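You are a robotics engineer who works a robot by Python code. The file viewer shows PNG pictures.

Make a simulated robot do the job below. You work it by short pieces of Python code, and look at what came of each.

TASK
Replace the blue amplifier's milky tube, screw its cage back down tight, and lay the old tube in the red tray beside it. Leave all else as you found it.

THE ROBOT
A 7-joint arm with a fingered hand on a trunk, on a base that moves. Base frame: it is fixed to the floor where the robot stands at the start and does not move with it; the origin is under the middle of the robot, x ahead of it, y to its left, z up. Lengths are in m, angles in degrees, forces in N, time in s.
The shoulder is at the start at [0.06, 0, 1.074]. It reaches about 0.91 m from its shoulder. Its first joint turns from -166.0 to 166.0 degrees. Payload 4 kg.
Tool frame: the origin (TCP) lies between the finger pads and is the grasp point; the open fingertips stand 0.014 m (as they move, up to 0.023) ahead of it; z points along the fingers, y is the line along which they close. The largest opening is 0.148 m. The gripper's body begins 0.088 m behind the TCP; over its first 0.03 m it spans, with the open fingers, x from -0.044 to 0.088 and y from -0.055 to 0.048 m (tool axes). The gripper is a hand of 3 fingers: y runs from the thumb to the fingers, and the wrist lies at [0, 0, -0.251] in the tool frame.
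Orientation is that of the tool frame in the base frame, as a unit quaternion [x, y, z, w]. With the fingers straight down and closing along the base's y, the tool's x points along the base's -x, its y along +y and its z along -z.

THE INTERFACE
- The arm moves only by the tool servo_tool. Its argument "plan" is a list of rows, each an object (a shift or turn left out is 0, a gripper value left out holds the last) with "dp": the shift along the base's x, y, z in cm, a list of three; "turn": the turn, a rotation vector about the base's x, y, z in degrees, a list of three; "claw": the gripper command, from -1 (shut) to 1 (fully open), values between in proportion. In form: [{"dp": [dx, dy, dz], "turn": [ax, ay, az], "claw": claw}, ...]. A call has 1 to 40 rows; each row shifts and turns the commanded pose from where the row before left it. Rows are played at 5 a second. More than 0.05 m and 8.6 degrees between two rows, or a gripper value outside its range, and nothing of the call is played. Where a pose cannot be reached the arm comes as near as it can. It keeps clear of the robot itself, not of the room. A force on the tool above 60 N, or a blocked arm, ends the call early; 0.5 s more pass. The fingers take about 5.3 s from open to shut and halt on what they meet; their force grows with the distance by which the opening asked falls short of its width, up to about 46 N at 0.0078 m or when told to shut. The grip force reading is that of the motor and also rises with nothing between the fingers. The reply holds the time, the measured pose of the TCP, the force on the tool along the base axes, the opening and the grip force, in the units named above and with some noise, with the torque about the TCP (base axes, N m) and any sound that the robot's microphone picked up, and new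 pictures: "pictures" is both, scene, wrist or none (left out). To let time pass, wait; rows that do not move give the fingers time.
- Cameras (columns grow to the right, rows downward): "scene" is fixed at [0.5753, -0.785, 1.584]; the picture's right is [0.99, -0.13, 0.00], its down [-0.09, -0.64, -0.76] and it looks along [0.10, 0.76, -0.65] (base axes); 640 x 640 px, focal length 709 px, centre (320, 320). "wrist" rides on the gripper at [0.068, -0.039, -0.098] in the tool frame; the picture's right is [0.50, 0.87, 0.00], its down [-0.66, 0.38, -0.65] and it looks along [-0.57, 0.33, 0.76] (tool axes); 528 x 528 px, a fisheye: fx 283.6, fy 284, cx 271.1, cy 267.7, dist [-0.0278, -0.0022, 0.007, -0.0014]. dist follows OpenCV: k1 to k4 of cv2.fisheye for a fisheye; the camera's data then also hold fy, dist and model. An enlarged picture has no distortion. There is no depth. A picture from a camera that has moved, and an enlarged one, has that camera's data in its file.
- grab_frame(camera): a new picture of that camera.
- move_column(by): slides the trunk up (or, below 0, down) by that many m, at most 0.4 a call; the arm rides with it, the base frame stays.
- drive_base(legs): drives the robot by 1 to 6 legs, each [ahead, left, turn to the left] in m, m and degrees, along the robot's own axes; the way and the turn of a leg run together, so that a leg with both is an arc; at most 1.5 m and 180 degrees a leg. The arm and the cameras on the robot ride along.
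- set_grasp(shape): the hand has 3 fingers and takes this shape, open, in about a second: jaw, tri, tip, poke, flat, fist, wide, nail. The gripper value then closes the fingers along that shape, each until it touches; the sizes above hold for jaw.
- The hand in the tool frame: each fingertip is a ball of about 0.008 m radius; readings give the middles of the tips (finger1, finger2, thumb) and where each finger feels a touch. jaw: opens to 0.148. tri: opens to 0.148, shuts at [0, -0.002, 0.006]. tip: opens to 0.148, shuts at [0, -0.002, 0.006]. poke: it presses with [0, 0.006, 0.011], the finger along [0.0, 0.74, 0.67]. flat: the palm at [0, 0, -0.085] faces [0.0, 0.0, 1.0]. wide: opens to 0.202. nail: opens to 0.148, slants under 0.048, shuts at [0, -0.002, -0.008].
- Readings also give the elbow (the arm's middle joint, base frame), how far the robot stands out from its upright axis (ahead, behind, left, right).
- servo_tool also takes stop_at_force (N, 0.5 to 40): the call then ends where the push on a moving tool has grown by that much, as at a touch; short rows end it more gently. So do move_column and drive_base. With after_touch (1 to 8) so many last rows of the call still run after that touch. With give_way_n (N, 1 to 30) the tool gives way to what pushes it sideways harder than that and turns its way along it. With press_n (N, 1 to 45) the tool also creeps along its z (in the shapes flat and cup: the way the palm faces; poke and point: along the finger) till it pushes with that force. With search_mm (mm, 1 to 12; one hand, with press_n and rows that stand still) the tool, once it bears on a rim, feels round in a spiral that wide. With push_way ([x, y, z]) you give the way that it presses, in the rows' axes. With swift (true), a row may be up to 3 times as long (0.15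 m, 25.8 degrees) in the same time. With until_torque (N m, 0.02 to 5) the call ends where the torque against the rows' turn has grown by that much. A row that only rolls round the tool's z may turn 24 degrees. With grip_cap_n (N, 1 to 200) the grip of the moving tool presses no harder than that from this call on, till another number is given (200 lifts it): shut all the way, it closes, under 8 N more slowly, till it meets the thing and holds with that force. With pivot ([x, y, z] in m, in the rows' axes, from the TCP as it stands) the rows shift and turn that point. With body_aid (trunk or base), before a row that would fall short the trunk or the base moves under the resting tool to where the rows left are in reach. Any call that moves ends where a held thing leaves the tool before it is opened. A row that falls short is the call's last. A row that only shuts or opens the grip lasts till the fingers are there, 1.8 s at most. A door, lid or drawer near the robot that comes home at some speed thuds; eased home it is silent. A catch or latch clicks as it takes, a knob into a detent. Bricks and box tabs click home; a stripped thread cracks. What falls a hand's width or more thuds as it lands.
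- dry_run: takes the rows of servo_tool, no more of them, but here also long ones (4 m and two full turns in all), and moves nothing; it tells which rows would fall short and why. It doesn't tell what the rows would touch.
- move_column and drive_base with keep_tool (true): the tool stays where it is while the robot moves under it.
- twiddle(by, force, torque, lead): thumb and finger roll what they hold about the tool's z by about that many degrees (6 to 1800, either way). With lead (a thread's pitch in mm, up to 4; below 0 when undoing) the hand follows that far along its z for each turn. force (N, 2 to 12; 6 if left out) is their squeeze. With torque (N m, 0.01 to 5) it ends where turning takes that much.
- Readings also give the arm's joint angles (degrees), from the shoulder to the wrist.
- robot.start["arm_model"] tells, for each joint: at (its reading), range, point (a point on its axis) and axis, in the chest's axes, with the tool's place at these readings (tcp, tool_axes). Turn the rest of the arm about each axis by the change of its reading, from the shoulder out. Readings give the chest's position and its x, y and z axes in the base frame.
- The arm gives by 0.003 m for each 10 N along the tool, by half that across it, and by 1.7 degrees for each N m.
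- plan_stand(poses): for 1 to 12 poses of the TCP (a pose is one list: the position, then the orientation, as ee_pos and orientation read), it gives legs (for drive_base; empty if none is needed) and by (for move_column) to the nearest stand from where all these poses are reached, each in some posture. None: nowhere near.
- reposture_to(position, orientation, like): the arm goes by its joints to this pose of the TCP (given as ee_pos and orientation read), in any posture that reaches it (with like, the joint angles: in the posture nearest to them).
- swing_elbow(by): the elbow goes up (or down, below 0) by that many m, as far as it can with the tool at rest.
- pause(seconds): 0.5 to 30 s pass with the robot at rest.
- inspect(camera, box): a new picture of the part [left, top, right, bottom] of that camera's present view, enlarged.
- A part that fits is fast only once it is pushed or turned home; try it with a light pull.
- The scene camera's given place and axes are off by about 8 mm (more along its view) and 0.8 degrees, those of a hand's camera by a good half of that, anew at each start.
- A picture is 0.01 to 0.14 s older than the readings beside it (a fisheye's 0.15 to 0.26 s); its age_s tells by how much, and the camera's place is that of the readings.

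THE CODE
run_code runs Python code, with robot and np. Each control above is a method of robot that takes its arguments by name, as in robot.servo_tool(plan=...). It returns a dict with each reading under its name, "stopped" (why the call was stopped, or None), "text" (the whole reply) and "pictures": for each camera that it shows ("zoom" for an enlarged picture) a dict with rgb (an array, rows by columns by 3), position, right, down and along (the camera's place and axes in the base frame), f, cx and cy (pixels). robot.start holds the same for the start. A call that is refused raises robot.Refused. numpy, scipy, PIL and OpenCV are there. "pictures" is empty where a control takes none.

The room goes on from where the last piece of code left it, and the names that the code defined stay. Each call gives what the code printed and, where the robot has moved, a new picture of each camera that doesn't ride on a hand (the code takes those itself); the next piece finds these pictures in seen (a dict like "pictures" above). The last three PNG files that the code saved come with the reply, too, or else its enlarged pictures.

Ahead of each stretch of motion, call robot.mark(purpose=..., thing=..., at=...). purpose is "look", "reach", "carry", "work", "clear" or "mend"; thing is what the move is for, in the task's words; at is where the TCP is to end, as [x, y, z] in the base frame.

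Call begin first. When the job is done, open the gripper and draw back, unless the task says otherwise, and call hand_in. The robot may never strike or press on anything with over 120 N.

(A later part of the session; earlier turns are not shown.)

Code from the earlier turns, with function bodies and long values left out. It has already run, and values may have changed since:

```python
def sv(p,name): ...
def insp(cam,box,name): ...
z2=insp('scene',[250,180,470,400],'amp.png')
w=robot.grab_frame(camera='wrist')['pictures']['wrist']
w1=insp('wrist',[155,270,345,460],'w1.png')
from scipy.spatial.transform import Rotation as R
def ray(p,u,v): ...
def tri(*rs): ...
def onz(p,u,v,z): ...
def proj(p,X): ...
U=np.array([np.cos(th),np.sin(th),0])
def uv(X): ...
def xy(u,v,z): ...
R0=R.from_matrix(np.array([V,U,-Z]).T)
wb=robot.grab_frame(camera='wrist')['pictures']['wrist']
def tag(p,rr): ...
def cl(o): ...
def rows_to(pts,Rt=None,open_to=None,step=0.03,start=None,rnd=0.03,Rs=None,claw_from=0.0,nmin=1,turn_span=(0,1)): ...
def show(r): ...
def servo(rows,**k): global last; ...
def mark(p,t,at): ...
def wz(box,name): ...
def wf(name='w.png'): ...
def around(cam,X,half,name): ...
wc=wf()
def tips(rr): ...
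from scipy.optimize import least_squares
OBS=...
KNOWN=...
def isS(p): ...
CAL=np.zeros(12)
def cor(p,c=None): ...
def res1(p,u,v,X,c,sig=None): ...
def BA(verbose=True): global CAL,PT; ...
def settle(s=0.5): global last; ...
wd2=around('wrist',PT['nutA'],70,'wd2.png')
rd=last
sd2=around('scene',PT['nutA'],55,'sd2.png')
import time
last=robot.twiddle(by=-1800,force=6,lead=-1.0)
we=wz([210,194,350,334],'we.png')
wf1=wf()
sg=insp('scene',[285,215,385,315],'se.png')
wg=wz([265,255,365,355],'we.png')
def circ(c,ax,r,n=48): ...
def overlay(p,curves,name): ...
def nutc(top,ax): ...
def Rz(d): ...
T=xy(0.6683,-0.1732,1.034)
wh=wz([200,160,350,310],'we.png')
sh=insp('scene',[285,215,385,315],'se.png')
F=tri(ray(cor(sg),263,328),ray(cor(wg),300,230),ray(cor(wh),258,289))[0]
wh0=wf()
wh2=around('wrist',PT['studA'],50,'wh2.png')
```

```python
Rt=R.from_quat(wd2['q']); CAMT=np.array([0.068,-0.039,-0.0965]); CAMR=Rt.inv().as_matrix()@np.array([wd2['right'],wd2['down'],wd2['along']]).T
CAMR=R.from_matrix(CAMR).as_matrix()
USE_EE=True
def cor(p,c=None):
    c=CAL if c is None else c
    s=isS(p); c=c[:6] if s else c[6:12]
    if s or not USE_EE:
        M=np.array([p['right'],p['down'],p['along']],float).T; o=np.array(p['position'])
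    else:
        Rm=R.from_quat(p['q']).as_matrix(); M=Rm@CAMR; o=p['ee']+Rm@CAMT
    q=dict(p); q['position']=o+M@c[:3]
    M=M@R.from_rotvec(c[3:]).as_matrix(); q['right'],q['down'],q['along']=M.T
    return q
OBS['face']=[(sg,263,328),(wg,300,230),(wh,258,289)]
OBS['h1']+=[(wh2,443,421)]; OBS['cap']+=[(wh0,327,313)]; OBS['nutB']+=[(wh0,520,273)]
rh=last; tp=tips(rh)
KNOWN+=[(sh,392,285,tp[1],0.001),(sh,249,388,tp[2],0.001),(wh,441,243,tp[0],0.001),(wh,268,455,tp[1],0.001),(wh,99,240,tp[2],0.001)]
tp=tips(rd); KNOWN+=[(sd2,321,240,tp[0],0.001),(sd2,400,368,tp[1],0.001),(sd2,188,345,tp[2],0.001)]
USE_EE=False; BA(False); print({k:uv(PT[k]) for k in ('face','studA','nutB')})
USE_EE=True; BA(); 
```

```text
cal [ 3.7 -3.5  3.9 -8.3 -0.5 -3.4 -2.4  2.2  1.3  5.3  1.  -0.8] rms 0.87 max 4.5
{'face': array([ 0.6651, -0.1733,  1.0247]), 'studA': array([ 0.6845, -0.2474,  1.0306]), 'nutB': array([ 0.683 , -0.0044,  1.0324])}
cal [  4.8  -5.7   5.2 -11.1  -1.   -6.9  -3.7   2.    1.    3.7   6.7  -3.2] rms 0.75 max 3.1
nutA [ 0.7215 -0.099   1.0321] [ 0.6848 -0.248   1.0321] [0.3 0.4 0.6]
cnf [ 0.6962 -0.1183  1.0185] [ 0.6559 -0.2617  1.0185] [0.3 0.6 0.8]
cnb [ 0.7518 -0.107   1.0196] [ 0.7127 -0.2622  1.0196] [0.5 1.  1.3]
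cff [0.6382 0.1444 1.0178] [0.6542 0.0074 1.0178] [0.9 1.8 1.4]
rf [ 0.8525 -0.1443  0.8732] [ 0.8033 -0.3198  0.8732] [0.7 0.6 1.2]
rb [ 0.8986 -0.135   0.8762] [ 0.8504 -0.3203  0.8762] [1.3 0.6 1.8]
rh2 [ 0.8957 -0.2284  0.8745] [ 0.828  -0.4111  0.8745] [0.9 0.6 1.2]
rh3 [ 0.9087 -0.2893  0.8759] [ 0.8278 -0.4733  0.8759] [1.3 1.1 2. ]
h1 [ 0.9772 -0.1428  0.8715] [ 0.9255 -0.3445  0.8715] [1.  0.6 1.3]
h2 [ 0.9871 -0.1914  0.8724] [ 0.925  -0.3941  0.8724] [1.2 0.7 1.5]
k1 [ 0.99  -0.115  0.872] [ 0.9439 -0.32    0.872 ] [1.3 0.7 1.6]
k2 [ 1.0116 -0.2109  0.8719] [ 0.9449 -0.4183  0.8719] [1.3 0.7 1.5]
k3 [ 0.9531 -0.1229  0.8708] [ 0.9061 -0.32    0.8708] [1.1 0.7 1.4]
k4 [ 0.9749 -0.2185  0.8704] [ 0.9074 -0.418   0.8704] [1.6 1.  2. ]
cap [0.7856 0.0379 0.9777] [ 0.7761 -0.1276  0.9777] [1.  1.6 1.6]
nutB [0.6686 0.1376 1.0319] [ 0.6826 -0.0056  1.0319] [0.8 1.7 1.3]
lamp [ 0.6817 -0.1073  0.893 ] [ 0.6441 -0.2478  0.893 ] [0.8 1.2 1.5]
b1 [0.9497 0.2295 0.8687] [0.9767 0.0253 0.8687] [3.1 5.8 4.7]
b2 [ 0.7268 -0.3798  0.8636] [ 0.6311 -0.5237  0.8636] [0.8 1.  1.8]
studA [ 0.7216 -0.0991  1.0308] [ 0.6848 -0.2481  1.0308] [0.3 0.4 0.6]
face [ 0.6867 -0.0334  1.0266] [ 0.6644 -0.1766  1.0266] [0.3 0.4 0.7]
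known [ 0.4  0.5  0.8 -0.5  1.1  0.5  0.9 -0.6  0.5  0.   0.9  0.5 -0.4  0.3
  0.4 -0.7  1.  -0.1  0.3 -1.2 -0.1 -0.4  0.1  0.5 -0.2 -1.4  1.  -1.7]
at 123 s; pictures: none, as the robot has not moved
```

```python
def row(du=0,dv=0,dz=0,turn=None,o=None):
    d={'dp':[float(x) for x in xy(du,dv,dz)*100]}
    if turn is not None: d['turn']=[float(x) for x in turn]
    if o is not None: d['claw']=cl(o)
    return d
mark('mend','cage nut (right)',np.array(last['ee_pos'])+xy(0,-0.0013,-0.001))
servo([row(0,-0.0013,-0.001),row(o=0.017),row(),row()],grip_cap_n=4)
settle()
wi=wz([200,160,350,310],'we.png')
si=insp('scene',[285,215,385,315],'se.png')
```

```text
time: 125.2
ee_pos: [0.6897, -0.0314, 1.0345]
orientation: [0.154, 0.988, 0.001, 0.0]
wrist_force: [-0.3, 0.2, -0.3]
mean force: [-0.39, 0.59, -0.12]
wrist_torque: [0.0, -0.01, 0.0]
opening: 0.0201
finger_force: 3.9
fingertips: [[0.0136, 0.0074, 0.0043], [-0.0159, 0.0083, 0.0054], [-0.0004, -0.0159, 0.0048]]
touch: [[0.0085, 0.0069, 0.0049], [-0.0101, 0.0057, 0.0042], [-0.0047, -0.0118, 0.0043]]
joint angles: [-1.8, -0.5, 7.3, 119.9, 0.3, 60.5, -51.4]
joints allow a turn about the tool's z of: [220.0, -120.0]
trunk travel left (down, up): [-0.509, 0.081]
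uv [ 0.6678 -0.1753  1.0345] rot err [ 0.09 -0.08 60.18] stopped None
--
time: 125.7
ee_pos: [0.6897, -0.0315, 1.0344]
orientation: [0.154, 0.988, 0.001, 0.0]
wrist_force: [-0.5, 0.1, -0.4]
mean force: [-0.07, 0.07, -0.17]
wrist_torque: [0.04, 0.0, 0.0]
opening: 0.0202
finger_force: 4.3
fingertips: [[0.0136, 0.0074, 0.0043], [-0.0146, 0.009, 0.0056], [-0.0004, -0.0159, 0.0048]]
touch: [[0.0078, 0.0075, 0.0051], [-0.0098, 0.0053, 0.0035], [-0.0051, -0.0123, 0.0048]]
joint angles: [-1.8, -0.5, 7.3, 119.9, 0.3, 60.5, -51.4]
trunk travel left (down, up): [-0.509, 0.081]
uv [ 0.6678 -0.1754  1.0344] rot err [ 0.09 -0.08 60.18] stopped None
--
at 126 s; pictures: scene, we.png, se.png
```

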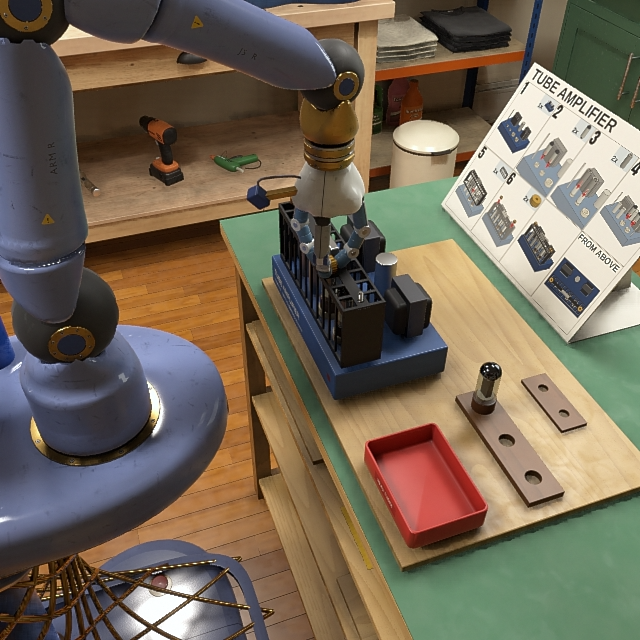

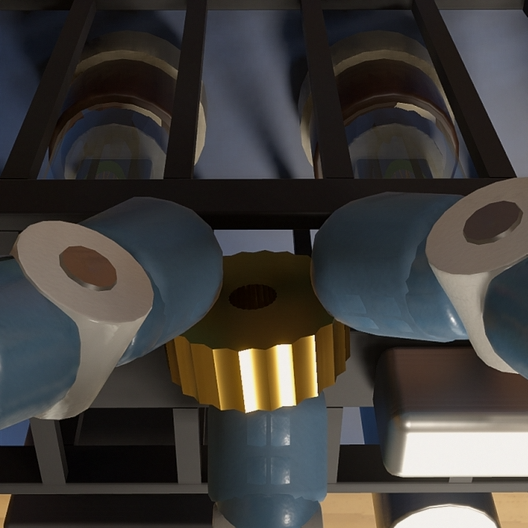

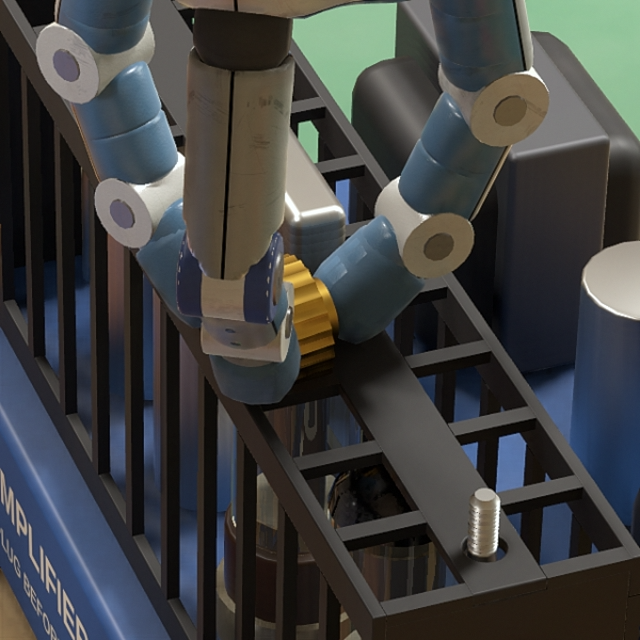

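```python
mark('mend','cage nut (right)',np.array(last['ee_pos'])+xy(0,0,0.02))
servo([row(dz=0.002),row(dz=0.004),row(dz=0.005),row(dz=0.005),row(dz=0.004)])
settle()
wi=wz([200,160,350,310],'we.png')
si=insp('scene',[285,215,385,315],'se.png')
```

```text
time: 127.0
ee_pos: [0.6892, -0.0305, 1.0522]
orientation: [0.154, 0.988, 0.001, 0.0]
wrist_force: [-0.8, 0.4, -0.9]
wrist_torque: [0.0, 0.02, 0.04]
opening: 0.0204
finger_force: 4.0
fingertips: [[0.0147, 0.0081, 0.0042], [-0.0152, 0.0087, 0.0063], [-0.0004, -0.0159, 0.0048]]
touch: [[0.0082, 0.007, 0.0045], [-0.0098, 0.0056, 0.0032], [-0.0057, -0.0125, 0.0056]]
joint angles: [-1.7, -1.9, 7.2, 117.6, 0.5, 64.1, -51.7]
joints allow a turn about the tool's z of: [220.0, -120.0]
trunk travel left (down, up): [-0.509, 0.081]
uv [ 0.6675 -0.1743  1.0522] rot err [ 0.09 -0.08 60.18] stopped None
--
time: 127.5
ee_pos: [0.6892, -0.0305, 1.052]
orientation: [0.154, 0.988, 0.001, 0.0]
wrist_force: [1.1, 0.9, -1.5]
mean force: [-0.1, 0.04, -0.69]
wrist_torque: [0.01, 0.04, 0.01]
opening: 0.0204
finger_force: 4.0
fingertips: [[0.0147, 0.0081, 0.0042], [-0.0152, 0.0087, 0.0063], [-0.0004, -0.0159, 0.0048]]
touch: [[0.0076, 0.0072, 0.0051], [-0.0097, 0.0057, 0.0043], [-0.0071, -0.0117, 0.0053]]
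joint angles: [-1.7, -1.9, 7.2, 117.6, 0.5, 64.1, -51.7]
trunk travel left (down, up): [-0.509, 0.081]
uv [ 0.6675 -0.1743  1.052 ] rot err [ 0.09 -0.08 60.18] stopped None
--
at 127 s; pictures: scene, we.png, se.png
```

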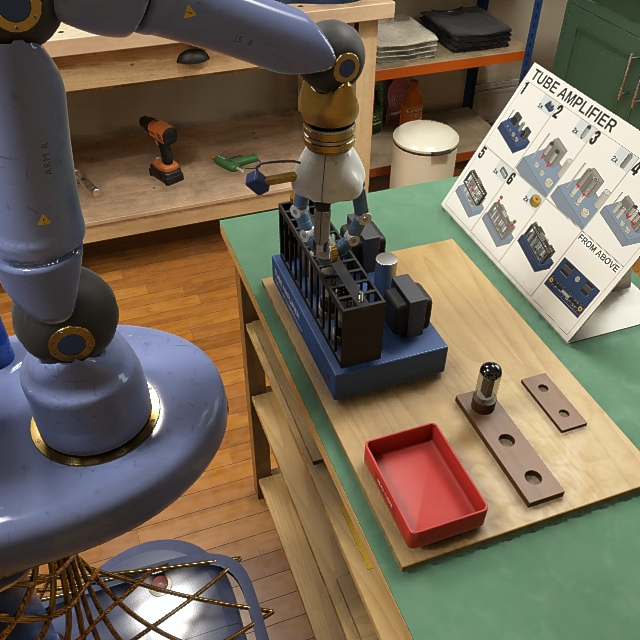

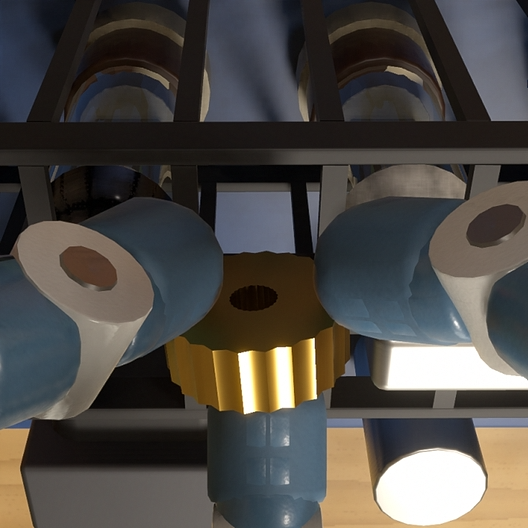

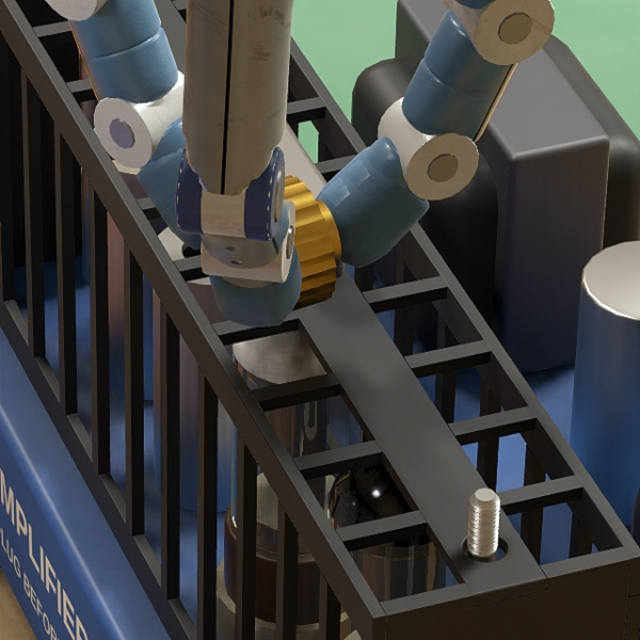

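```python
print('trafo base',uv(onz(cor(z2),455,458,0.918)),uv(onz(cor(z2),503,449,0.918)))
for z in (0.97,0.98): print([uv(onz(cor(z2),*q,z)) for q in [(463,358),(512,349),(461,272),(283,100),(325,93)]])
p0=np.array(last['ee_pos'])
NA=xy(0.92,-0.262,0.898)
mark('mend','cage nut (right)',xy(0.92,-0.262,0.886))
servo(rows_to([p0+[0,0,0.03],xy(0.92,-0.262,1.06),NA],Rz(60),rnd=0.07,step=0.02))
if not last['stopped']:
    servo([row(dz=-0.002)]*8,stop_at_force=1.5)
settle()
wi=wz([200,160,350,310],'we.png')
si=around('scene',xy(0.92,-0.262,0.886),50,'se.png')
```

```text
trafo base [ 0.7647 -0.233   0.918 ] [ 0.7892 -0.2347  0.918 ]
[array([ 0.7693, -0.2214,  0.97  ]), array([ 0.7939, -0.2229,  0.97  ]), array([ 0.7964, -0.1604,  0.97  ]), array([0.7695, 0.0139, 0.97  ]), array([0.794, 0.013, 0.97 ])]
[array([ 0.7634, -0.2321,  0.98  ]), array([ 0.7875, -0.2336,  0.98  ]), array([ 0.79  , -0.1721,  0.98  ]), array([ 7.635e-01, -7.000e-04,  9.800e-01]), array([ 0.7877, -0.0015,  0.98  ])]
time: 132.5
ee_pos: [0.954, -0.0651, 0.8989]
orientation: [0.158, 0.987, 0.001, 0.001]
wrist_force: [-0.4, -0.2, -0.4]
wrist_torque: [0.04, -0.03, 0.01]
opening: 0.0196
finger_force: 3.9
fingertips: [[0.0147, 0.0081, 0.0042], [-0.0135, 0.0084, 0.0051], [-0.0004, -0.0159, 0.0048]]
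touch: [[0.0079, 0.007, 0.0052], [-0.0089, 0.0061, 0.0052], [-0.0045, -0.0111, 0.0057]]
joint angles: [5.0, 49.1, 3.0, 68.4, -2.4, 62.4, -61.8]
joints allow a turn about the tool's z of: [260.0, -130.0]
trunk travel left (down, up): [-0.509, 0.081]
uv [ 0.9192 -0.2636  0.8989] rot err [ 2.000e-02 -1.700e-01  5.971e+01] stopped None
--
time: 134.5
ee_pos: [0.9536, -0.0637, 0.885]
orientation: [0.158, 0.987, 0.001, 0.001]
wrist_force: [0.7, 0.9, 0.6]
wrist_torque: [0.01, 0.02, -0.01]
opening: 0.0196
finger_force: 4.0
fingertips: [[0.0147, 0.0081, 0.0042], [-0.0144, 0.0084, 0.0039], [-0.0004, -0.0159, 0.0048]]
touch: [[0.0081, 0.0069, 0.0049], [-0.0093, 0.006, 0.0046], [-0.0055, -0.0126, 0.0057]]
joint angles: [5.1, 50.2, 3.0, 69.2, -2.5, 60.5, -61.7]
joints allow a turn about the tool's z of: [260.0, -130.0]
trunk travel left (down, up): [-0.509, 0.081]
uv [ 0.9191 -0.2622  0.885 ] rot err [ 2.000e-02 -1.700e-01  5.971e+01] stopped None
--
time: 135.0
ee_pos: [0.9537, -0.0637, 0.8852]
orientation: [0.158, 0.987, 0.001, 0.001]
wrist_force: [-1.1, -0.1, -0.3]
mean force: [0.2, 0.07, -0.52]
wrist_torque: [0.0, -0.02, 0.0]
opening: 0.0196
finger_force: 3.7
fingertips: [[0.0147, 0.0081, 0.0042], [-0.0144, 0.0089, 0.0059], [-0.0004, -0.0159, 0.0048]]
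touch: [[0.0078, 0.0067, 0.0054], [-0.0088, 0.007, 0.0053], [-0.0061, -0.0119, 0.0047]]
joint angles: [5.1, 50.2, 3.0, 69.2, -2.5, 60.5, -61.7]
trunk travel left (down, up): [-0.509, 0.081]
uv [ 0.9192 -0.2622  0.8852] rot err [ 2.000e-02 -1.700e-01  5.971e+01] stopped None
--
at 135 s; pictures: scene, we.png, se.png
```

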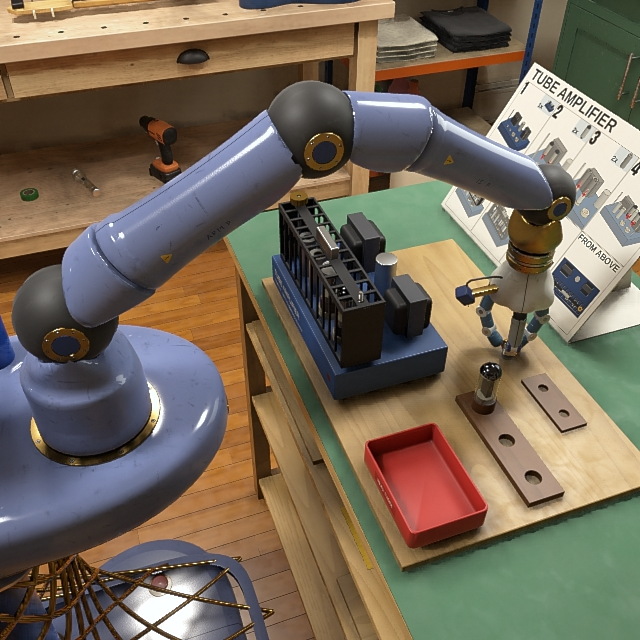

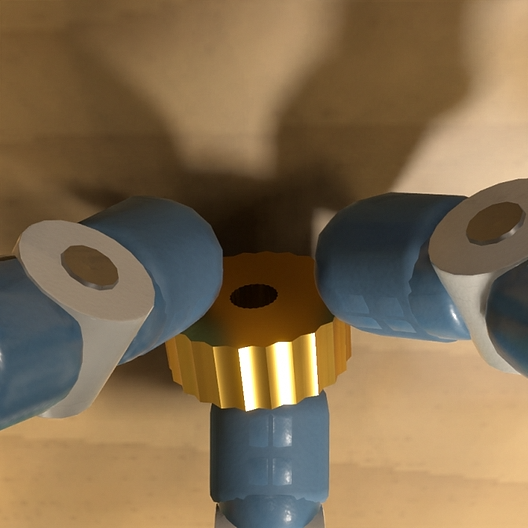

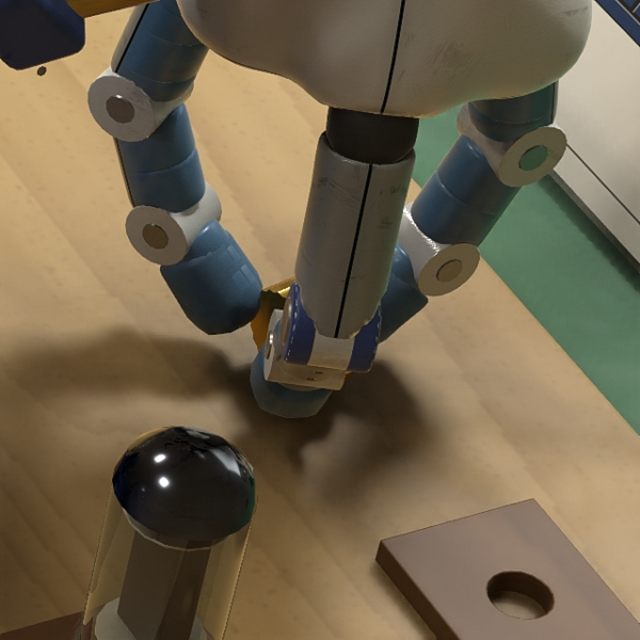

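```python
servo([row(dz=-0.001)]*6,stop_at_force=1.5)
settle()
wi=wz([200,160,350,310],'we.png')
```

```text
time: 136.6
ee_pos: [0.9544, -0.065, 0.8826]
orientation: [0.158, 0.987, 0.001, 0.001]
wrist_force: [-0.1, -0.2, -0.2]
wrist_torque: [0.01, -0.01, 0.0]
opening: 0.0202
finger_force: 3.6
fingertips: [[0.0147, 0.0081, 0.0042], [-0.0144, 0.0089, 0.0059], [-0.0004, -0.0159, 0.0048]]
touch: [[0.0084, 0.0066, 0.0054], [-0.0093, 0.0059, 0.0059], [-0.0058, -0.0122, 0.0048]]
joint angles: [5.0, 50.5, 3.0, 69.1, -2.6, 60.3, -61.7]
joints allow a turn about the tool's z of: [260.0, -130.0]
trunk travel left (down, up): [-0.509, 0.081]
stopped in row 5: the force on the tool changed by as much as was asked; the commanded pose now lies on the row's line, as far along as the tool got
uv [ 0.9196 -0.2636  0.8826] rot err [ 2.000e-02 -1.700e-01  5.971e+01] stopped stopped in row 5: the force on the tool changed by as much as was asked; the commanded pose now lies on the row's line, as far along as the tool got
--
time: 137.1
ee_pos: [0.9545, -0.0643, 0.8815]
orientation: [0.158, 0.987, 0.001, 0.001]
wrist_force: [-0.2, -0.1, -0.1]
mean force: [0.3, 0.13, 0.23]
wrist_torque: [0.03, -0.05, 0.03]
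opening: 0.0201
finger_force: 3.9
fingertips: [[0.0147, 0.0081, 0.0042], [-0.0144, 0.0089, 0.0059], [-0.0004, -0.0159, 0.0048]]
touch: [[0.0081, 0.0075, 0.0055], [-0.0093, 0.0056, 0.0048], [-0.006, -0.0118, 0.0052]]
joint angles: [5.1, 50.5, 3.0, 69.2, -2.5, 60.2, -61.8]
trunk travel left (down, up): [-0.509, 0.081]
uv [ 0.9198 -0.263   0.8815] rot err [ 2.000e-02 -1.700e-01  5.971e+01] stopped None
--
at 137 s; pictures: scene, we.png
```

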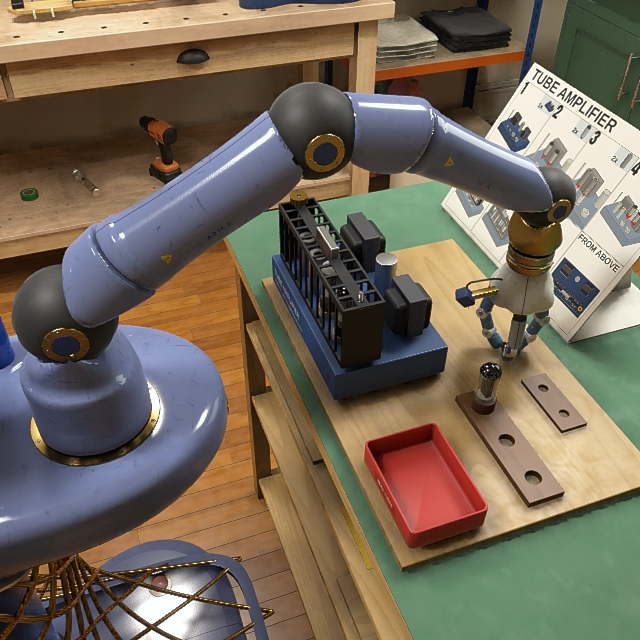

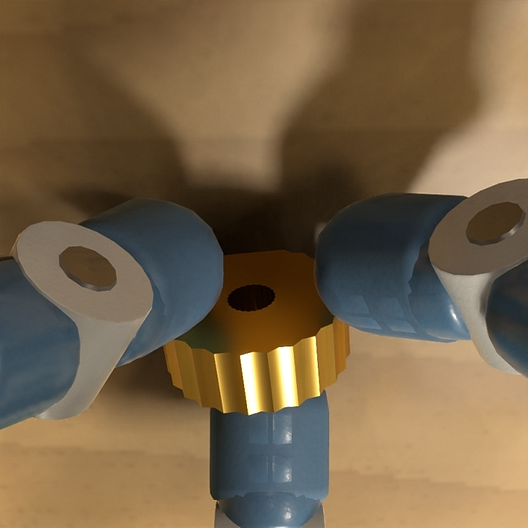

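```python
p0=np.array(last['ee_pos']); T=p0+xy(0,-0.0015,0.006)
mark('mend','cage nut (right)',T)
servo([row(o=0.034)]+rows_to([T],Rz(7),open_to=0.06))
settle()
wi=wz([190,140,360,310],'we.png')
si=around('scene',xy(0.92,-0.262,0.886),50,'se.png')
```

```text
time: 140.3
ee_pos: [0.9546, -0.0655, 0.888]
orientation: [0.581, 0.814, 0.0, -0.001]
wrist_force: [0.4, 0.8, 0.2]
wrist_torque: [0.02, 0.02, 0.02]
opening: 0.0601
finger_force: 0.1
fingertips: [[0.0332, 0.0184, 0.0054], [-0.033, 0.0195, 0.0066], [0.0001, -0.0378, 0.006]]
joint angles: [-0.8, 50.5, -8.0, 68.3, 7.2, 61.8, -14.7]
joints allow a turn about the tool's z of: [210.0, -180.0]
trunk travel left (down, up): [-0.509, 0.081]
uv [ 0.9197 -0.2641  0.888 ] rot err [0.07 0.09 6.86] stopped None
--
time: 140.8
ee_pos: [0.9546, -0.0654, 0.8879]
orientation: [0.58, 0.814, 0.0, -0.001]
wrist_force: [0.1, 0.1, 0.4]
mean force: [0.46, -0.35, -0.09]
wrist_torque: [0.03, -0.01, 0.03]
opening: 0.0601
finger_force: 0.0
fingertips: [[0.0332, 0.0184, 0.0054], [-0.033, 0.0195, 0.0066], [0.0001, -0.0378, 0.006]]
joint angles: [-0.8, 50.5, -8.0, 68.4, 7.2, 61.8, -14.8]
trunk travel left (down, up): [-0.509, 0.081]
uv [ 0.9197 -0.264   0.8879] rot err [0.07 0.09 6.96] stopped None
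--
at 141 s; pictures: scene, we.png, se.png
```

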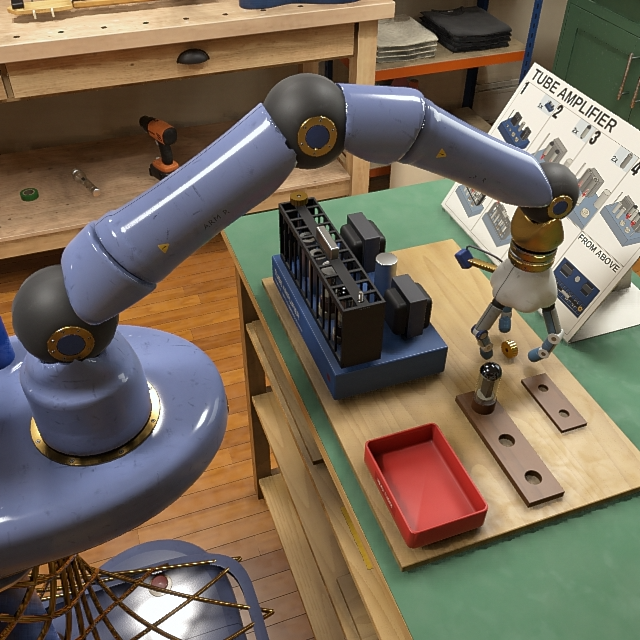

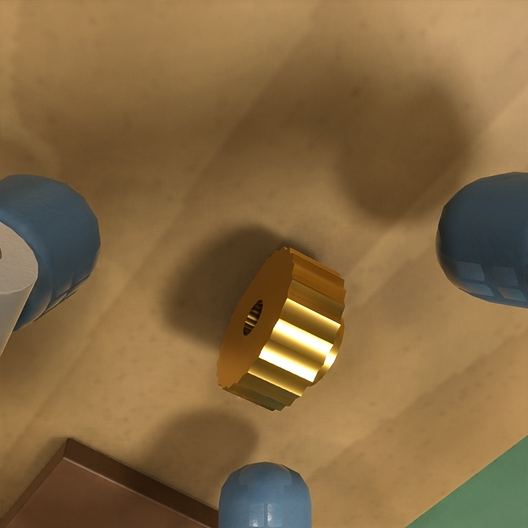

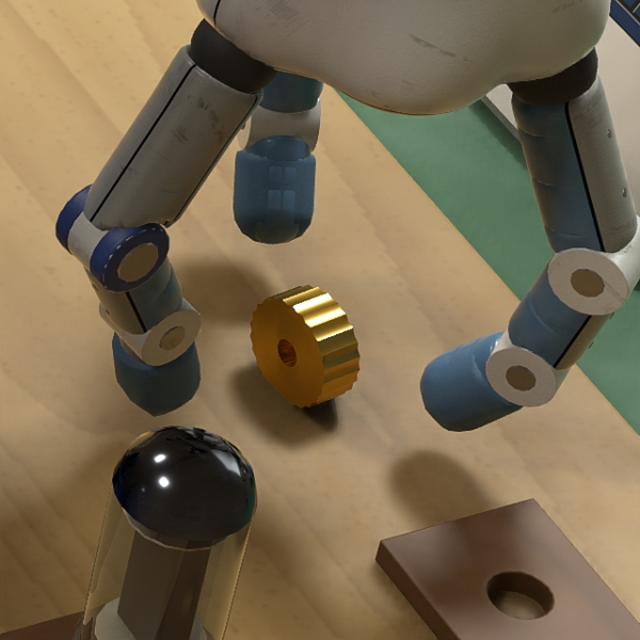

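```python
F,e=tri(ray(cor(si),287,353),ray(cor(wi),253,318)); print(uv(F),e,uv(tips(last)[2]))
d=xy(np.cos(np.radians(7)),np.sin(np.radians(7)),0)
gap=(F-tips(last)[2])@d-0.008; print('gap',gap)
p0=np.array(last['ee_pos']); T1=p0+d*(gap-0.002); T2=T1+d*0.013+[0,0,0.002]
mark('mend','cage nut (right)',T2)
servo(rows_to([T1],step=0.008)+rows_to([T2],start=T1,step=0.002))
settle(1.0)
wi=wz([150,140,360,350],'we.png')
si=around('scene',xy(0.94,-0.262,0.886),50,'se.png')
```

```text
[ 0.916  -0.2643  0.8754] [0.0011, 0.0011] [ 0.8821 -0.2685  0.8819]
gap 0.026077816636145362
time: 143.6
ee_pos: [0.9879, -0.0543, 0.8879]
orientation: [0.58, 0.814, 0.0, -0.001]
wrist_force: [-1.0, -0.1, -0.3]
wrist_torque: [0.03, -0.04, -0.02]
opening: 0.0606
finger_force: 0.1
fingertips: [[0.0332, 0.0184, 0.0054], [-0.033, 0.0195, 0.0066], [0.0001, -0.0378, 0.006]]
joint angles: [-0.4, 58.2, -7.7, 52.8, 7.2, 69.5, -13.4]
joints allow a turn about the tool's z of: [200.0, -180.0]
trunk travel left (down, up): [-0.509, 0.081]
uv [ 0.9546 -0.2602  0.8879] rot err [0.07 0.09 6.96] stopped None
--
time: 144.6
ee_pos: [0.9878, -0.0544, 0.8878]
orientation: [0.58, 0.814, 0.0, -0.001]
wrist_force: [0.5, -0.5, -0.5]
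mean force: [0.14, -0.14, 0.0]
wrist_torque: [0.02, 0.01, 0.03]
opening: 0.0606
finger_force: 0.1
fingertips: [[0.0332, 0.0184, 0.0054], [-0.033, 0.0195, 0.0066], [0.0001, -0.0378, 0.006]]
joint angles: [-0.4, 58.2, -7.7, 52.9, 7.2, 69.4, -13.4]
trunk travel left (down, up): [-0.509, 0.081]
uv [ 0.9545 -0.2603  0.8878] rot err [0.07 0.09 6.96] stopped None
--
at 145 s; pictures: scene, we.png, se.png
```

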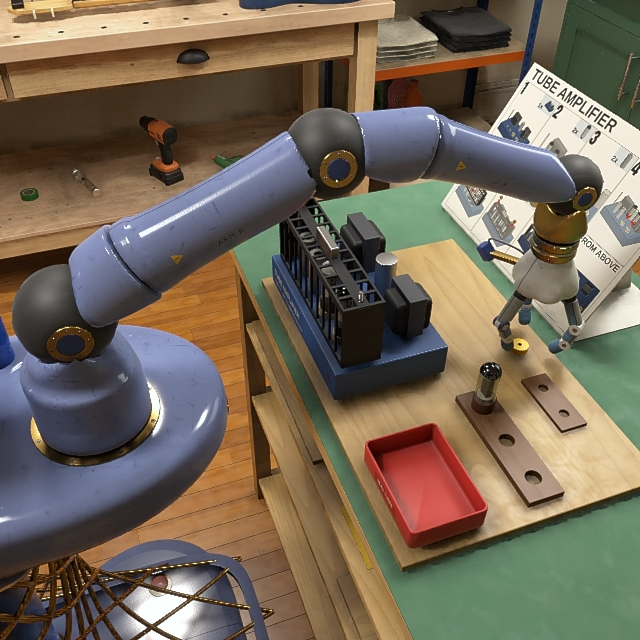

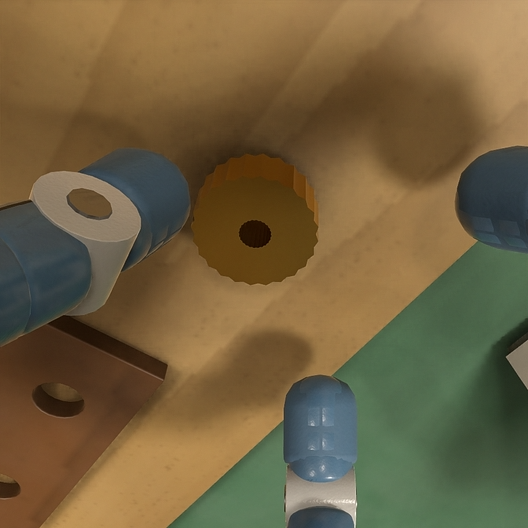

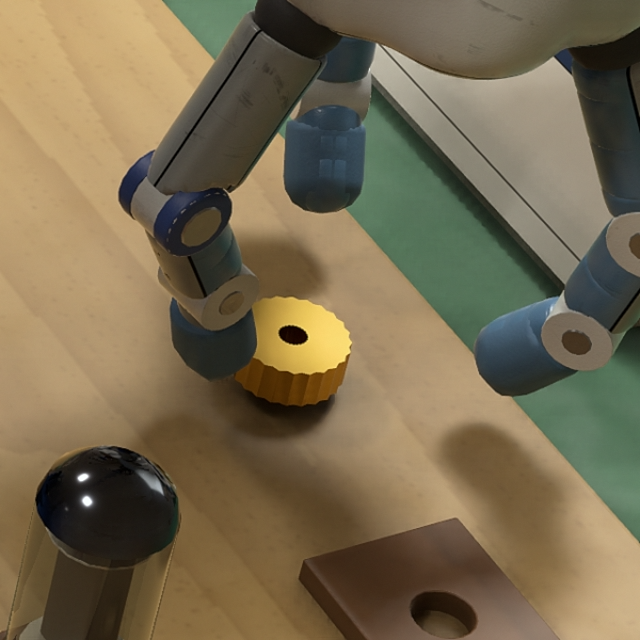

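```python
nAs,nAw=si,wi
OBS['restA']=[(si,293,334),(wi,255,234)]
OBS['k1']+=[(wi,165,381)]; OBS['h1']+=[(wi,58,400)]
print(uv(tri(ray(cor(si),293,334),ray(cor(wi),255,234))[0]))
p0=np.array(last['ee_pos']); T=xy(0.6835,-0.005,1.052)
mark('reach','cage nut (left)',xy(0.6835,-0.005,1.034))
servo(rows_to([p0+xy(-0.01,0,0.03),xy(0.90,-0.22,1.06),xy(0.6835,-0.005,1.10),T],R0,open_to=0.038,claw_from=0.15,rnd=0.06,step=0.035))
settle()
wj=wz([200,150,350,300],'we.png'); rj=last
sj=around('scene',PT['nutB'],50,'se.png')
wj0=wf()
```

```text
[ 0.9379 -0.2613  0.8775]
time: 148.4
ee_pos: [0.6684, 0.1405, 1.0525]
orientation: [0.625, 0.781, -0.001, 0.0]
wrist_force: [0.0, -0.3, -0.3]
wrist_torque: [0.0, 0.05, 0.02]
opening: 0.0373
finger_force: 0.0
fingertips: [[0.023, 0.0136, 0.0064], [-0.0229, 0.013, 0.0059], [0.0003, -0.0269, 0.0066]]
joint angles: [-33.4, 11.3, -0.4, 101.9, 0.0, 67.0, 32.4]
joints allow a turn about the tool's z of: [140.0, -210.0]
trunk travel left (down, up): [-0.509, 0.081]
uv [ 0.683  -0.0027  1.0525] rot err [-0.09  0.07  0.56] stopped None
--
time: 148.9
ee_pos: [0.6701, 0.1393, 1.053]
orientation: [0.629, 0.777, -0.001, 0.0]
wrist_force: [0.3, -0.4, -0.9]
mean force: [0.24, -0.3, 0.11]
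wrist_torque: [0.02, 0.0, 0.0]
opening: 0.0373
finger_force: 0.1
fingertips: [[0.023, 0.0136, 0.0064], [-0.0229, 0.013, 0.0059], [0.0003, -0.0269, 0.0066]]
joint angles: [-33.4, 11.4, -0.5, 101.8, 0.1, 67.0, 32.8]
trunk travel left (down, up): [-0.509, 0.081]
uv [ 0.6844 -0.0043  1.053 ] rot err [-0.09  0.07 -0.08] stopped None
--
at 149 s; pictures: scene, we.png, se.png, w.png
```

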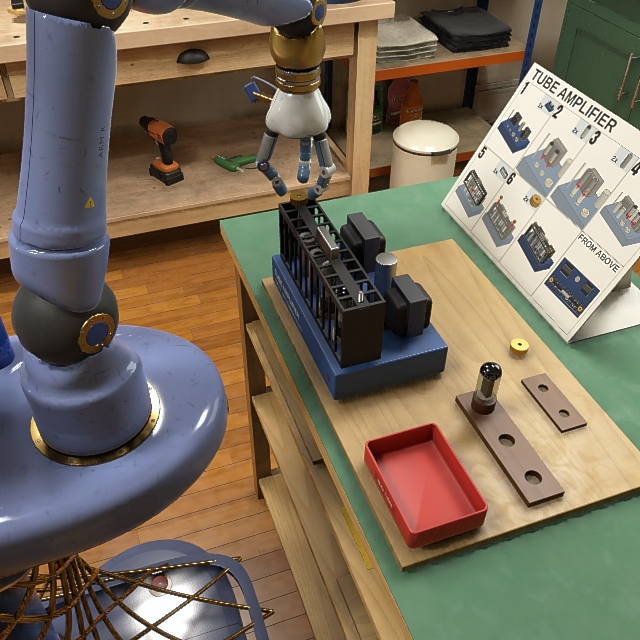

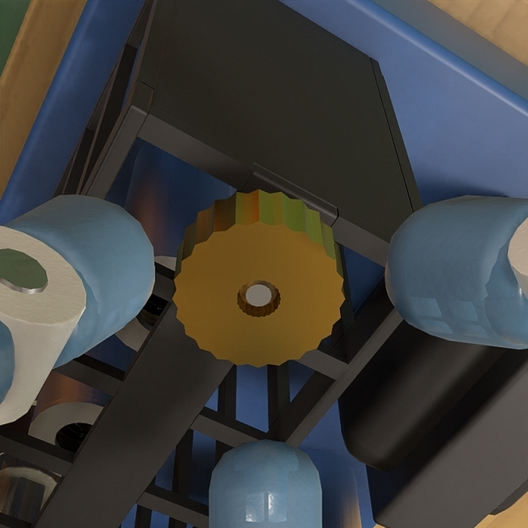

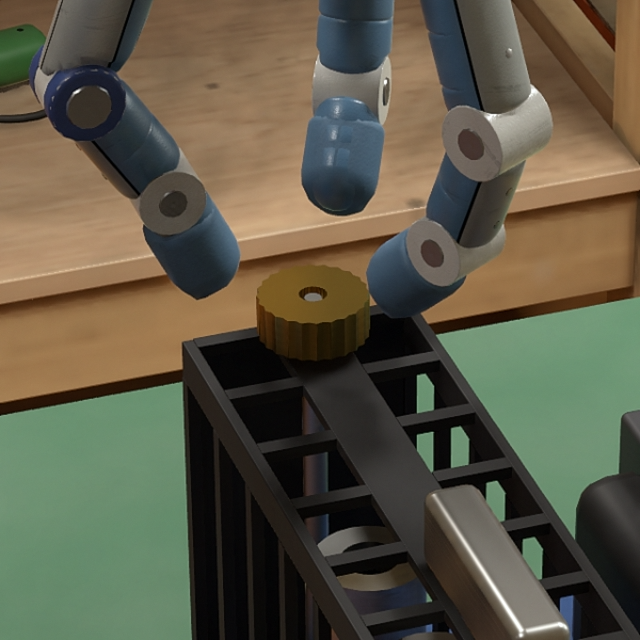

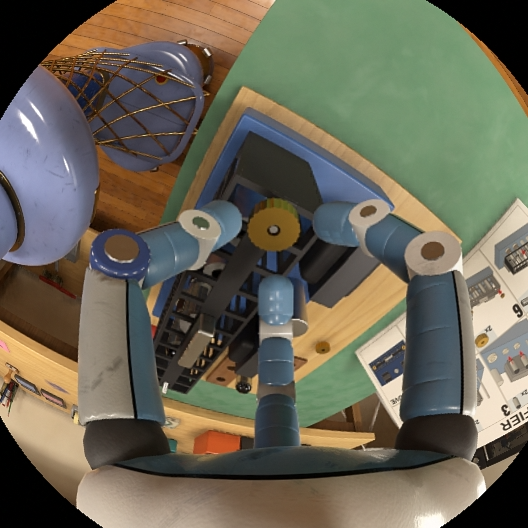

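```python
OBS['nutB']=[(sj,313,294),(wj,259,299.5),(w1,435,311),(wf1,317,400),(wh0,520,273)]
OBS['cff']=[(sj,183,342),(w1,466,277)]
OBS['restA']+=[(wj0,323,348)]
# tip observations: (picture, u, v, tip in tool frame, wrist picture that carries the pose)
TIPS=[]
def addtips(p,pw,rr,lst):
    for i,u,v in lst: TIPS.append((p,u,v,np.array(rr['fingertips'][i]),pw))
addtips(sd2,wd2,rd,[(0,321,240),(1,400,368),(2,188,345)])
addtips(wd2,wd2,rd,[(0,472,142),(1,283,382),(2,97,138)])
addtips(sh,wh,rh,[(1,392,285),(2,249,388)])
addtips(wh,wh,rh,[(0,441,243),(1,268,455),(2,99,240)])
addtips(sj,wj,rj,[(0,340,180),(1,401,281),(2,204,260)])
addtips(wj,wj,rj,[(0,447,272),(1,265,493),(2,93,270)])
def key(p): return tuple(np.round(np.r_[p['ee'],p['position']],4))
def pose0(p):
    Rm=R.from_quat(p['q']).as_matrix()
    return 0.5*(p['ee']+np.array(p['position'])-Rm@CAMT),Rm
OFF={}
def pose(p,off=None):
    o,Rm=pose0(p); d=(OFF if off is None else off).get(key(p))
    if d is not None: o=o+d[:3]; Rm=R.from_rotvec(d[3:]).as_matrix()@Rm
    return o,Rm
def cor(p,c=None,off=None):
    c=CAL if c is None else c
    s=isS(p); c=c[:6] if s else c[6:12]
    if s: M=np.array([p['right'],p['down'],p['along']],float).T; o=np.array(p['position'])
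    else:
        o,Rm=pose(p,off); M=Rm@CAMR; o=o+Rm@CAMT
    q=dict(p); q['position']=o+M@c[:3]
    M=M@R.from_rotvec(c[3:]).as_matrix(); q['right'],q['down'],q['along']=M.T
    return q
def resq(q,u,v,X,s0):
    o,d=ray(q,u,v); e=(X-o)-((X-o)@d)*d
    e1=np.cross(q['down'],d); e1/=np.linalg.norm(e1); e2=np.cross(d,e1)
    s=np.hypot(s0,np.linalg.norm(X-o)*1.2/q['f']); return [e@e1/s,e@e2/s]
def BA(showp=()):
    global CAL,PT,OFF
    names=list(OBS); keys=list({key(p) for n in names for p,u,v in OBS[n] if not isS(p)}|{key(t[4]) for t in TIPS})
    pics={id(p):p for n in names for p,u,v in OBS[n]}; pics.update({id(t[0]):t[0] for t in TIPS})
    n0=12+6*len(keys)
    x0=np.r_[CAL,np.concatenate([OFF.get(k,np.zeros(6)) for k in keys]),np.concatenate([tri(*[ray(cor(p),u,v) for p,u,v in OBS[n]])[0] for n in names])]
    pri=np.r_[[.005,.005,.008,.009,.009,.009,.003,.003,.004,.005,.005,.005],np.tile([.001,.001,.001,.002,.002,.002],len(keys))]
    def f(x):
        out=list(x[:n0]/pri); off={k:x[12+6*i:18+6*i] for i,k in enumerate(keys)}
        Q={i:cor(p,x[:12],off) for i,p in pics.items()}
        for i,n in enumerate(names):
            for p,u,v in OBS[n]: out+=resq(Q[id(p)],u,v,x[n0+3*i:n0+3*i+3],0.0002)
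        for p,u,v,t,pw in TIPS:
            o,Rm=pose(pw,off); out+=resq(Q[id(p)],u,v,o+Rm@t,0.0008)
        return np.array(out)
    s=least_squares(f,x0,loss='soft_l1',x_scale=0.001,max_nfev=12); CAL=s.x[:12]
    OFF={k:s.x[12+6*i:18+6*i] for i,k in enumerate(keys)}
    PT={n:s.x[n0+3*i:n0+3*i+3] for i,n in enumerate(names)}
    print('cal',(CAL*1000).round(1),'rms',np.sqrt(np.mean(s.fun**2)).round(2),'max',np.abs(s.fun).max().round(1))
    for n in showp: print(n,uv(PT[n]))
t0=time.time(); BA(('nutA','nutB','studA','restA','cnf','cnb','cff','rh2','rh3','h1','b2','face')); print(time.time()-t0)
for n,p in [('wd2',wd2),('wg',wg),('wh',wh),('nAw',nAw),('wj',wj)]: print(n,uv(pose(p)[0]),uv(p['ee']),uv(pose0(p)[0]))
```

```text
cal [  0.9  -6.2  -1.7 -11.7   2.5  -4.9  -2.9   2.1   0.8   4.7   4.3  -2.3] rms 0.56 max 2.2
nutA [ 0.6843 -0.2483  1.0323]
nutB [ 0.6833 -0.0044  1.0322]
studA [ 0.6844 -0.2484  1.0311]
restA [ 0.9393 -0.2627  0.8767]
cnf [ 0.6558 -0.2613  1.0183]
cnb [ 0.7128 -0.2618  1.0191]
cff [0.6547 0.0082 1.0177]
rh2 [ 0.8293 -0.4121  0.8722]
rh3 [ 0.829  -0.4746  0.8731]
h1 [ 0.9282 -0.3449  0.8689]
b2 [ 0.6302 -0.5246  0.8604]
face [ 0.6647 -0.1748  1.0262]
7.4549641609191895
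wd2 [ 0.6839 -0.2482  1.035 ] [ 0.6847 -0.2473  1.0352] [ 0.6842 -0.2471  1.0352]
wg [ 0.6853 -0.2493  1.0633] [ 0.6849 -0.2502  1.0641] [ 0.6852 -0.2493  1.0642]
wh [ 0.6677 -0.1736  1.0349] [ 0.6675 -0.175   1.0348] [ 0.6671 -0.1739  1.0347]
nAw [ 0.9549 -0.2608  0.8891] [ 0.9545 -0.2603  0.8878] [ 0.9554 -0.2602  0.8887]
wj [ 0.6841 -0.0038  1.0526] [ 0.6844 -0.0043  1.053 ] [ 0.685  -0.0036  1.0527]
at 149 s; pictures: none, as the robot has not moved
```

```python
o=pose(wj)[0]; T=np.r_[PT['nutB'][:2],1.034]
mark('reach','cage nut (left)',T)
servo(rows_to([T],start=o,open_to=0.034,step=0.008),stop_at_force=4)
mark('work','cage nut (left)',T+[0,0,0.008])
last=robot.twiddle(by=-1800,force=5,lead=-1.0); show(last)
wk=wz([200,150,350,300],'we.png')
sk=around('scene',PT['nutB'],50,'se.png')
```

```text
time: 150.1
ee_pos: [0.6701, 0.1389, 1.0331]
orientation: [0.628, 0.778, -0.003, 0.0]
wrist_force: [0.8, 1.3, -0.2]
wrist_torque: [-0.02, -0.01, 0.01]
opening: 0.0321
finger_force: 0.1
fingertips: [[0.0218, 0.012, 0.0053], [-0.0218, 0.0118, 0.0062], [0.0, -0.0245, 0.0056]]
joint angles: [-33.3, 12.2, -0.5, 104.0, 0.1, 64.0, 32.6]
joints allow a turn about the tool's z of: [140.0, -210.0]
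trunk travel left (down, up): [-0.509, 0.081]
uv [ 0.6843 -0.0047  1.0331] rot err [-0.27  0.22  0.08] stopped None
--
time: 215.0
ee_pos: [0.6686, 0.1394, 1.0384]
orientation: [0.832, -0.555, 0.0, 0.007]
wrist_force: [-0.6, 1.6, -0.4]
mean force: [-0.02, -0.22, 0.08]
wrist_torque: [0.01, 0.0, 0.01]
opening: 0.028
finger_force: 0.0
fingertips: [[0.0188, 0.0105, 0.0065], [-0.019, 0.012, 0.0063], [0.0004, -0.0229, 0.0061]]
joint angles: [-5.0, 14.2, 32.9, 103.3, -8.6, 65.7, -149.8]
trunk travel left (down, up): [-0.509, 0.081]
fingers rolled: -1090.0
strokes: 7
uv [ 0.683  -0.0038  1.0384] rot err [  -0.75   -0.93 -169.51] stopped None
--
at 215 s; pictures: scene, we.png, se.png
```

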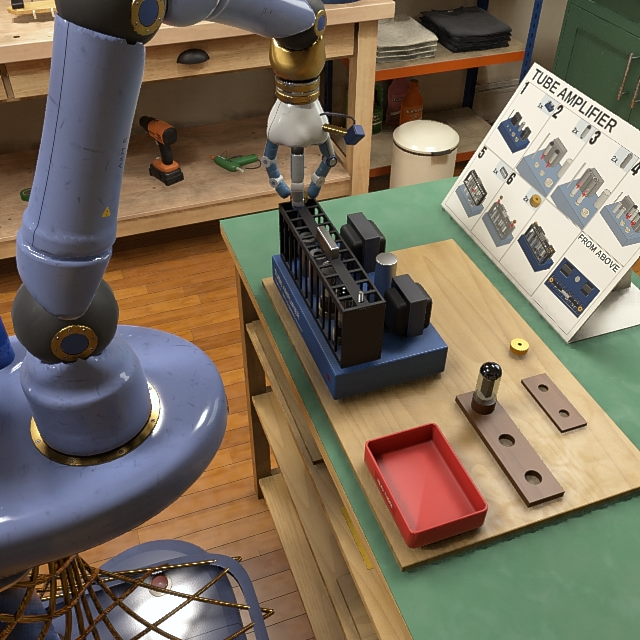

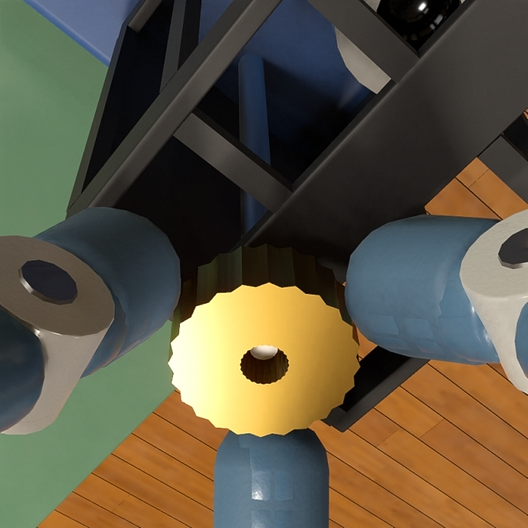

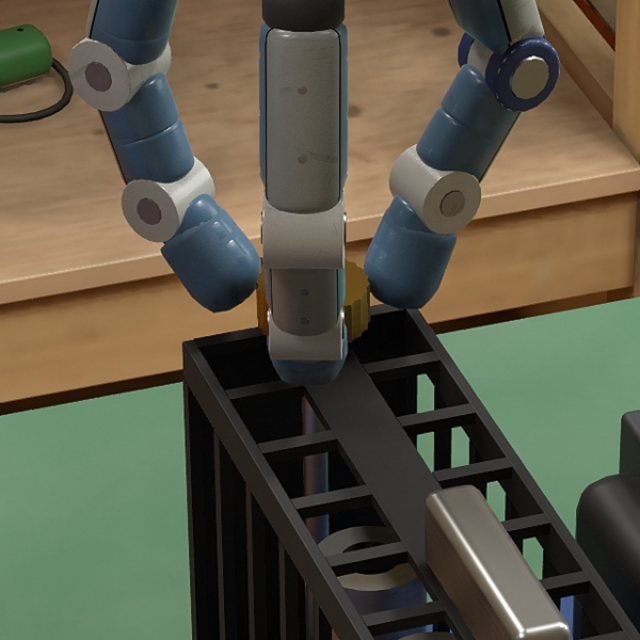

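```python
def intool(p,u,v,zt=None):
    o,Rm=pose(p); a,d=ray(cor(p),u,v); a=Rm.T@(a-o); d=Rm.T@d
    t=-(a[:2]@d[:2])/(d[:2]@d[:2]) if zt is None else (zt-a[2])/d[2]
    return ((a+t*d)*1000).round(1)
print('now',intool(wk,264.5,365),'A start',intool(wd2,286,252),'A held',intool(we,257,231))
print(uv(onz(cor(wk),264.5,365,1.0352)),uv(pose(wk)[0]))
print(last['text'])
```

```text
now [-0.2 -0.3  3.5] A start [0.2 0.3 2.3] A held [0.6 0.9 1.1]
[ 0.6834 -0.0041  1.0352] [ 0.683  -0.0041  1.0383]
time: 215.0
ee_pos: [0.6686, 0.1394, 1.0384]
orientation: [0.832, -0.555, 0.0, 0.007]
wrist_force: [-0.6, 1.6, -0.4]
mean force: [-0.02, -0.22, 0.08]
wrist_torque: [0.01, 0.0, 0.01]
opening: 0.028
finger_force: 0.0
shape: tip
fingertips: [[0.0188, 0.0105, 0.0065], [-0.019, 0.012, 0.0063], [0.0004, -0.0229, 0.0061]]
joint angles: [-5.0, 14.2, 32.9, 103.3, -8.6, 65.7, -149.8]
elbow: [0.4781, -0.1007, 1.3923]
trunk travel left (down, up): [-0.509, 0.081]
robot x, y, heading: [0.3165, -0.1646, 11.8]
stands out: [0.48, 0.324, 0.32, 0.316]
chest position: [0.3188, -0.1643, 1.0742]
chest axes: [[0.9784, 0.2067, 0.0], [-0.2067, 0.9784, -0.0001], [0.0, 0.0001, 1.0]]
fingers rolled: -1090.0
strokes: 7
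at 215 s; pictures: none, as the robot has not moved
```

```python
mark('work','cage nut (left)',np.r_[PT['nutB'][:2],1.043])
servo([row(dz=-0.0025,turn=[0.6,0.7,0])])
last=robot.twiddle(by=-900,force=4,lead=-1.0); show(last)
wk=wz([200,150,350,300],'we.png')
sk=around('scene',PT['nutB'],50,'se.png')
```

```text
time: 215.5
ee_pos: [0.6696, 0.1378, 1.0361]
orientation: [0.832, -0.555, -0.005, 0.005]
wrist_force: [0.4, 1.1, 0.2]
wrist_torque: [0.0, 0.02, 0.01]
opening: 0.028
finger_force: 0.0
fingertips: [[0.0188, 0.0105, 0.0065], [-0.019, 0.012, 0.0063], [0.0004, -0.0229, 0.0061]]
joint angles: [-4.5, 14.2, 32.9, 103.8, -7.9, 65.1, -150.6]
joints allow a turn about the tool's z of: [330.0, -20.0]
trunk travel left (down, up): [-0.509, 0.081]
uv [ 0.6836 -0.0056  1.0361] rot err [-1.2000e+00 -1.3000e-01 -1.6951e+02] stopped None
--
time: 251.5
ee_pos: [0.6689, 0.1377, 1.0424]
orientation: [0.832, -0.554, -0.003, 0.002]
wrist_force: [-0.1, 0.0, -0.6]
wrist_torque: [-0.05, 0.02, 0.0]
opening: 0.0226
finger_force: 4.0
fingertips: [[0.0158, 0.0091, 0.0062], [-0.016, 0.009, 0.0054], [-0.0003, -0.0189, 0.0065]]
touch: [[0.0104, 0.0051, 0.0061], [-0.0112, 0.0053, 0.0067], [-0.0004, -0.0133, 0.0048]]
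joint angles: [-2.8, 13.7, 34.9, 103.3, -8.3, 65.9, -150.3]
trunk travel left (down, up): [-0.509, 0.081]
fingers rolled: -540.0
strokes: 4
stopped: it has come off its thread and is still held
uv [ 0.6829 -0.0056  1.0424] rot err [-6.1000e-01  6.0000e-02 -1.6942e+02] stopped it has come off its thread and is still held
--
at 252 s; pictures: scene, we.png, se.png
```

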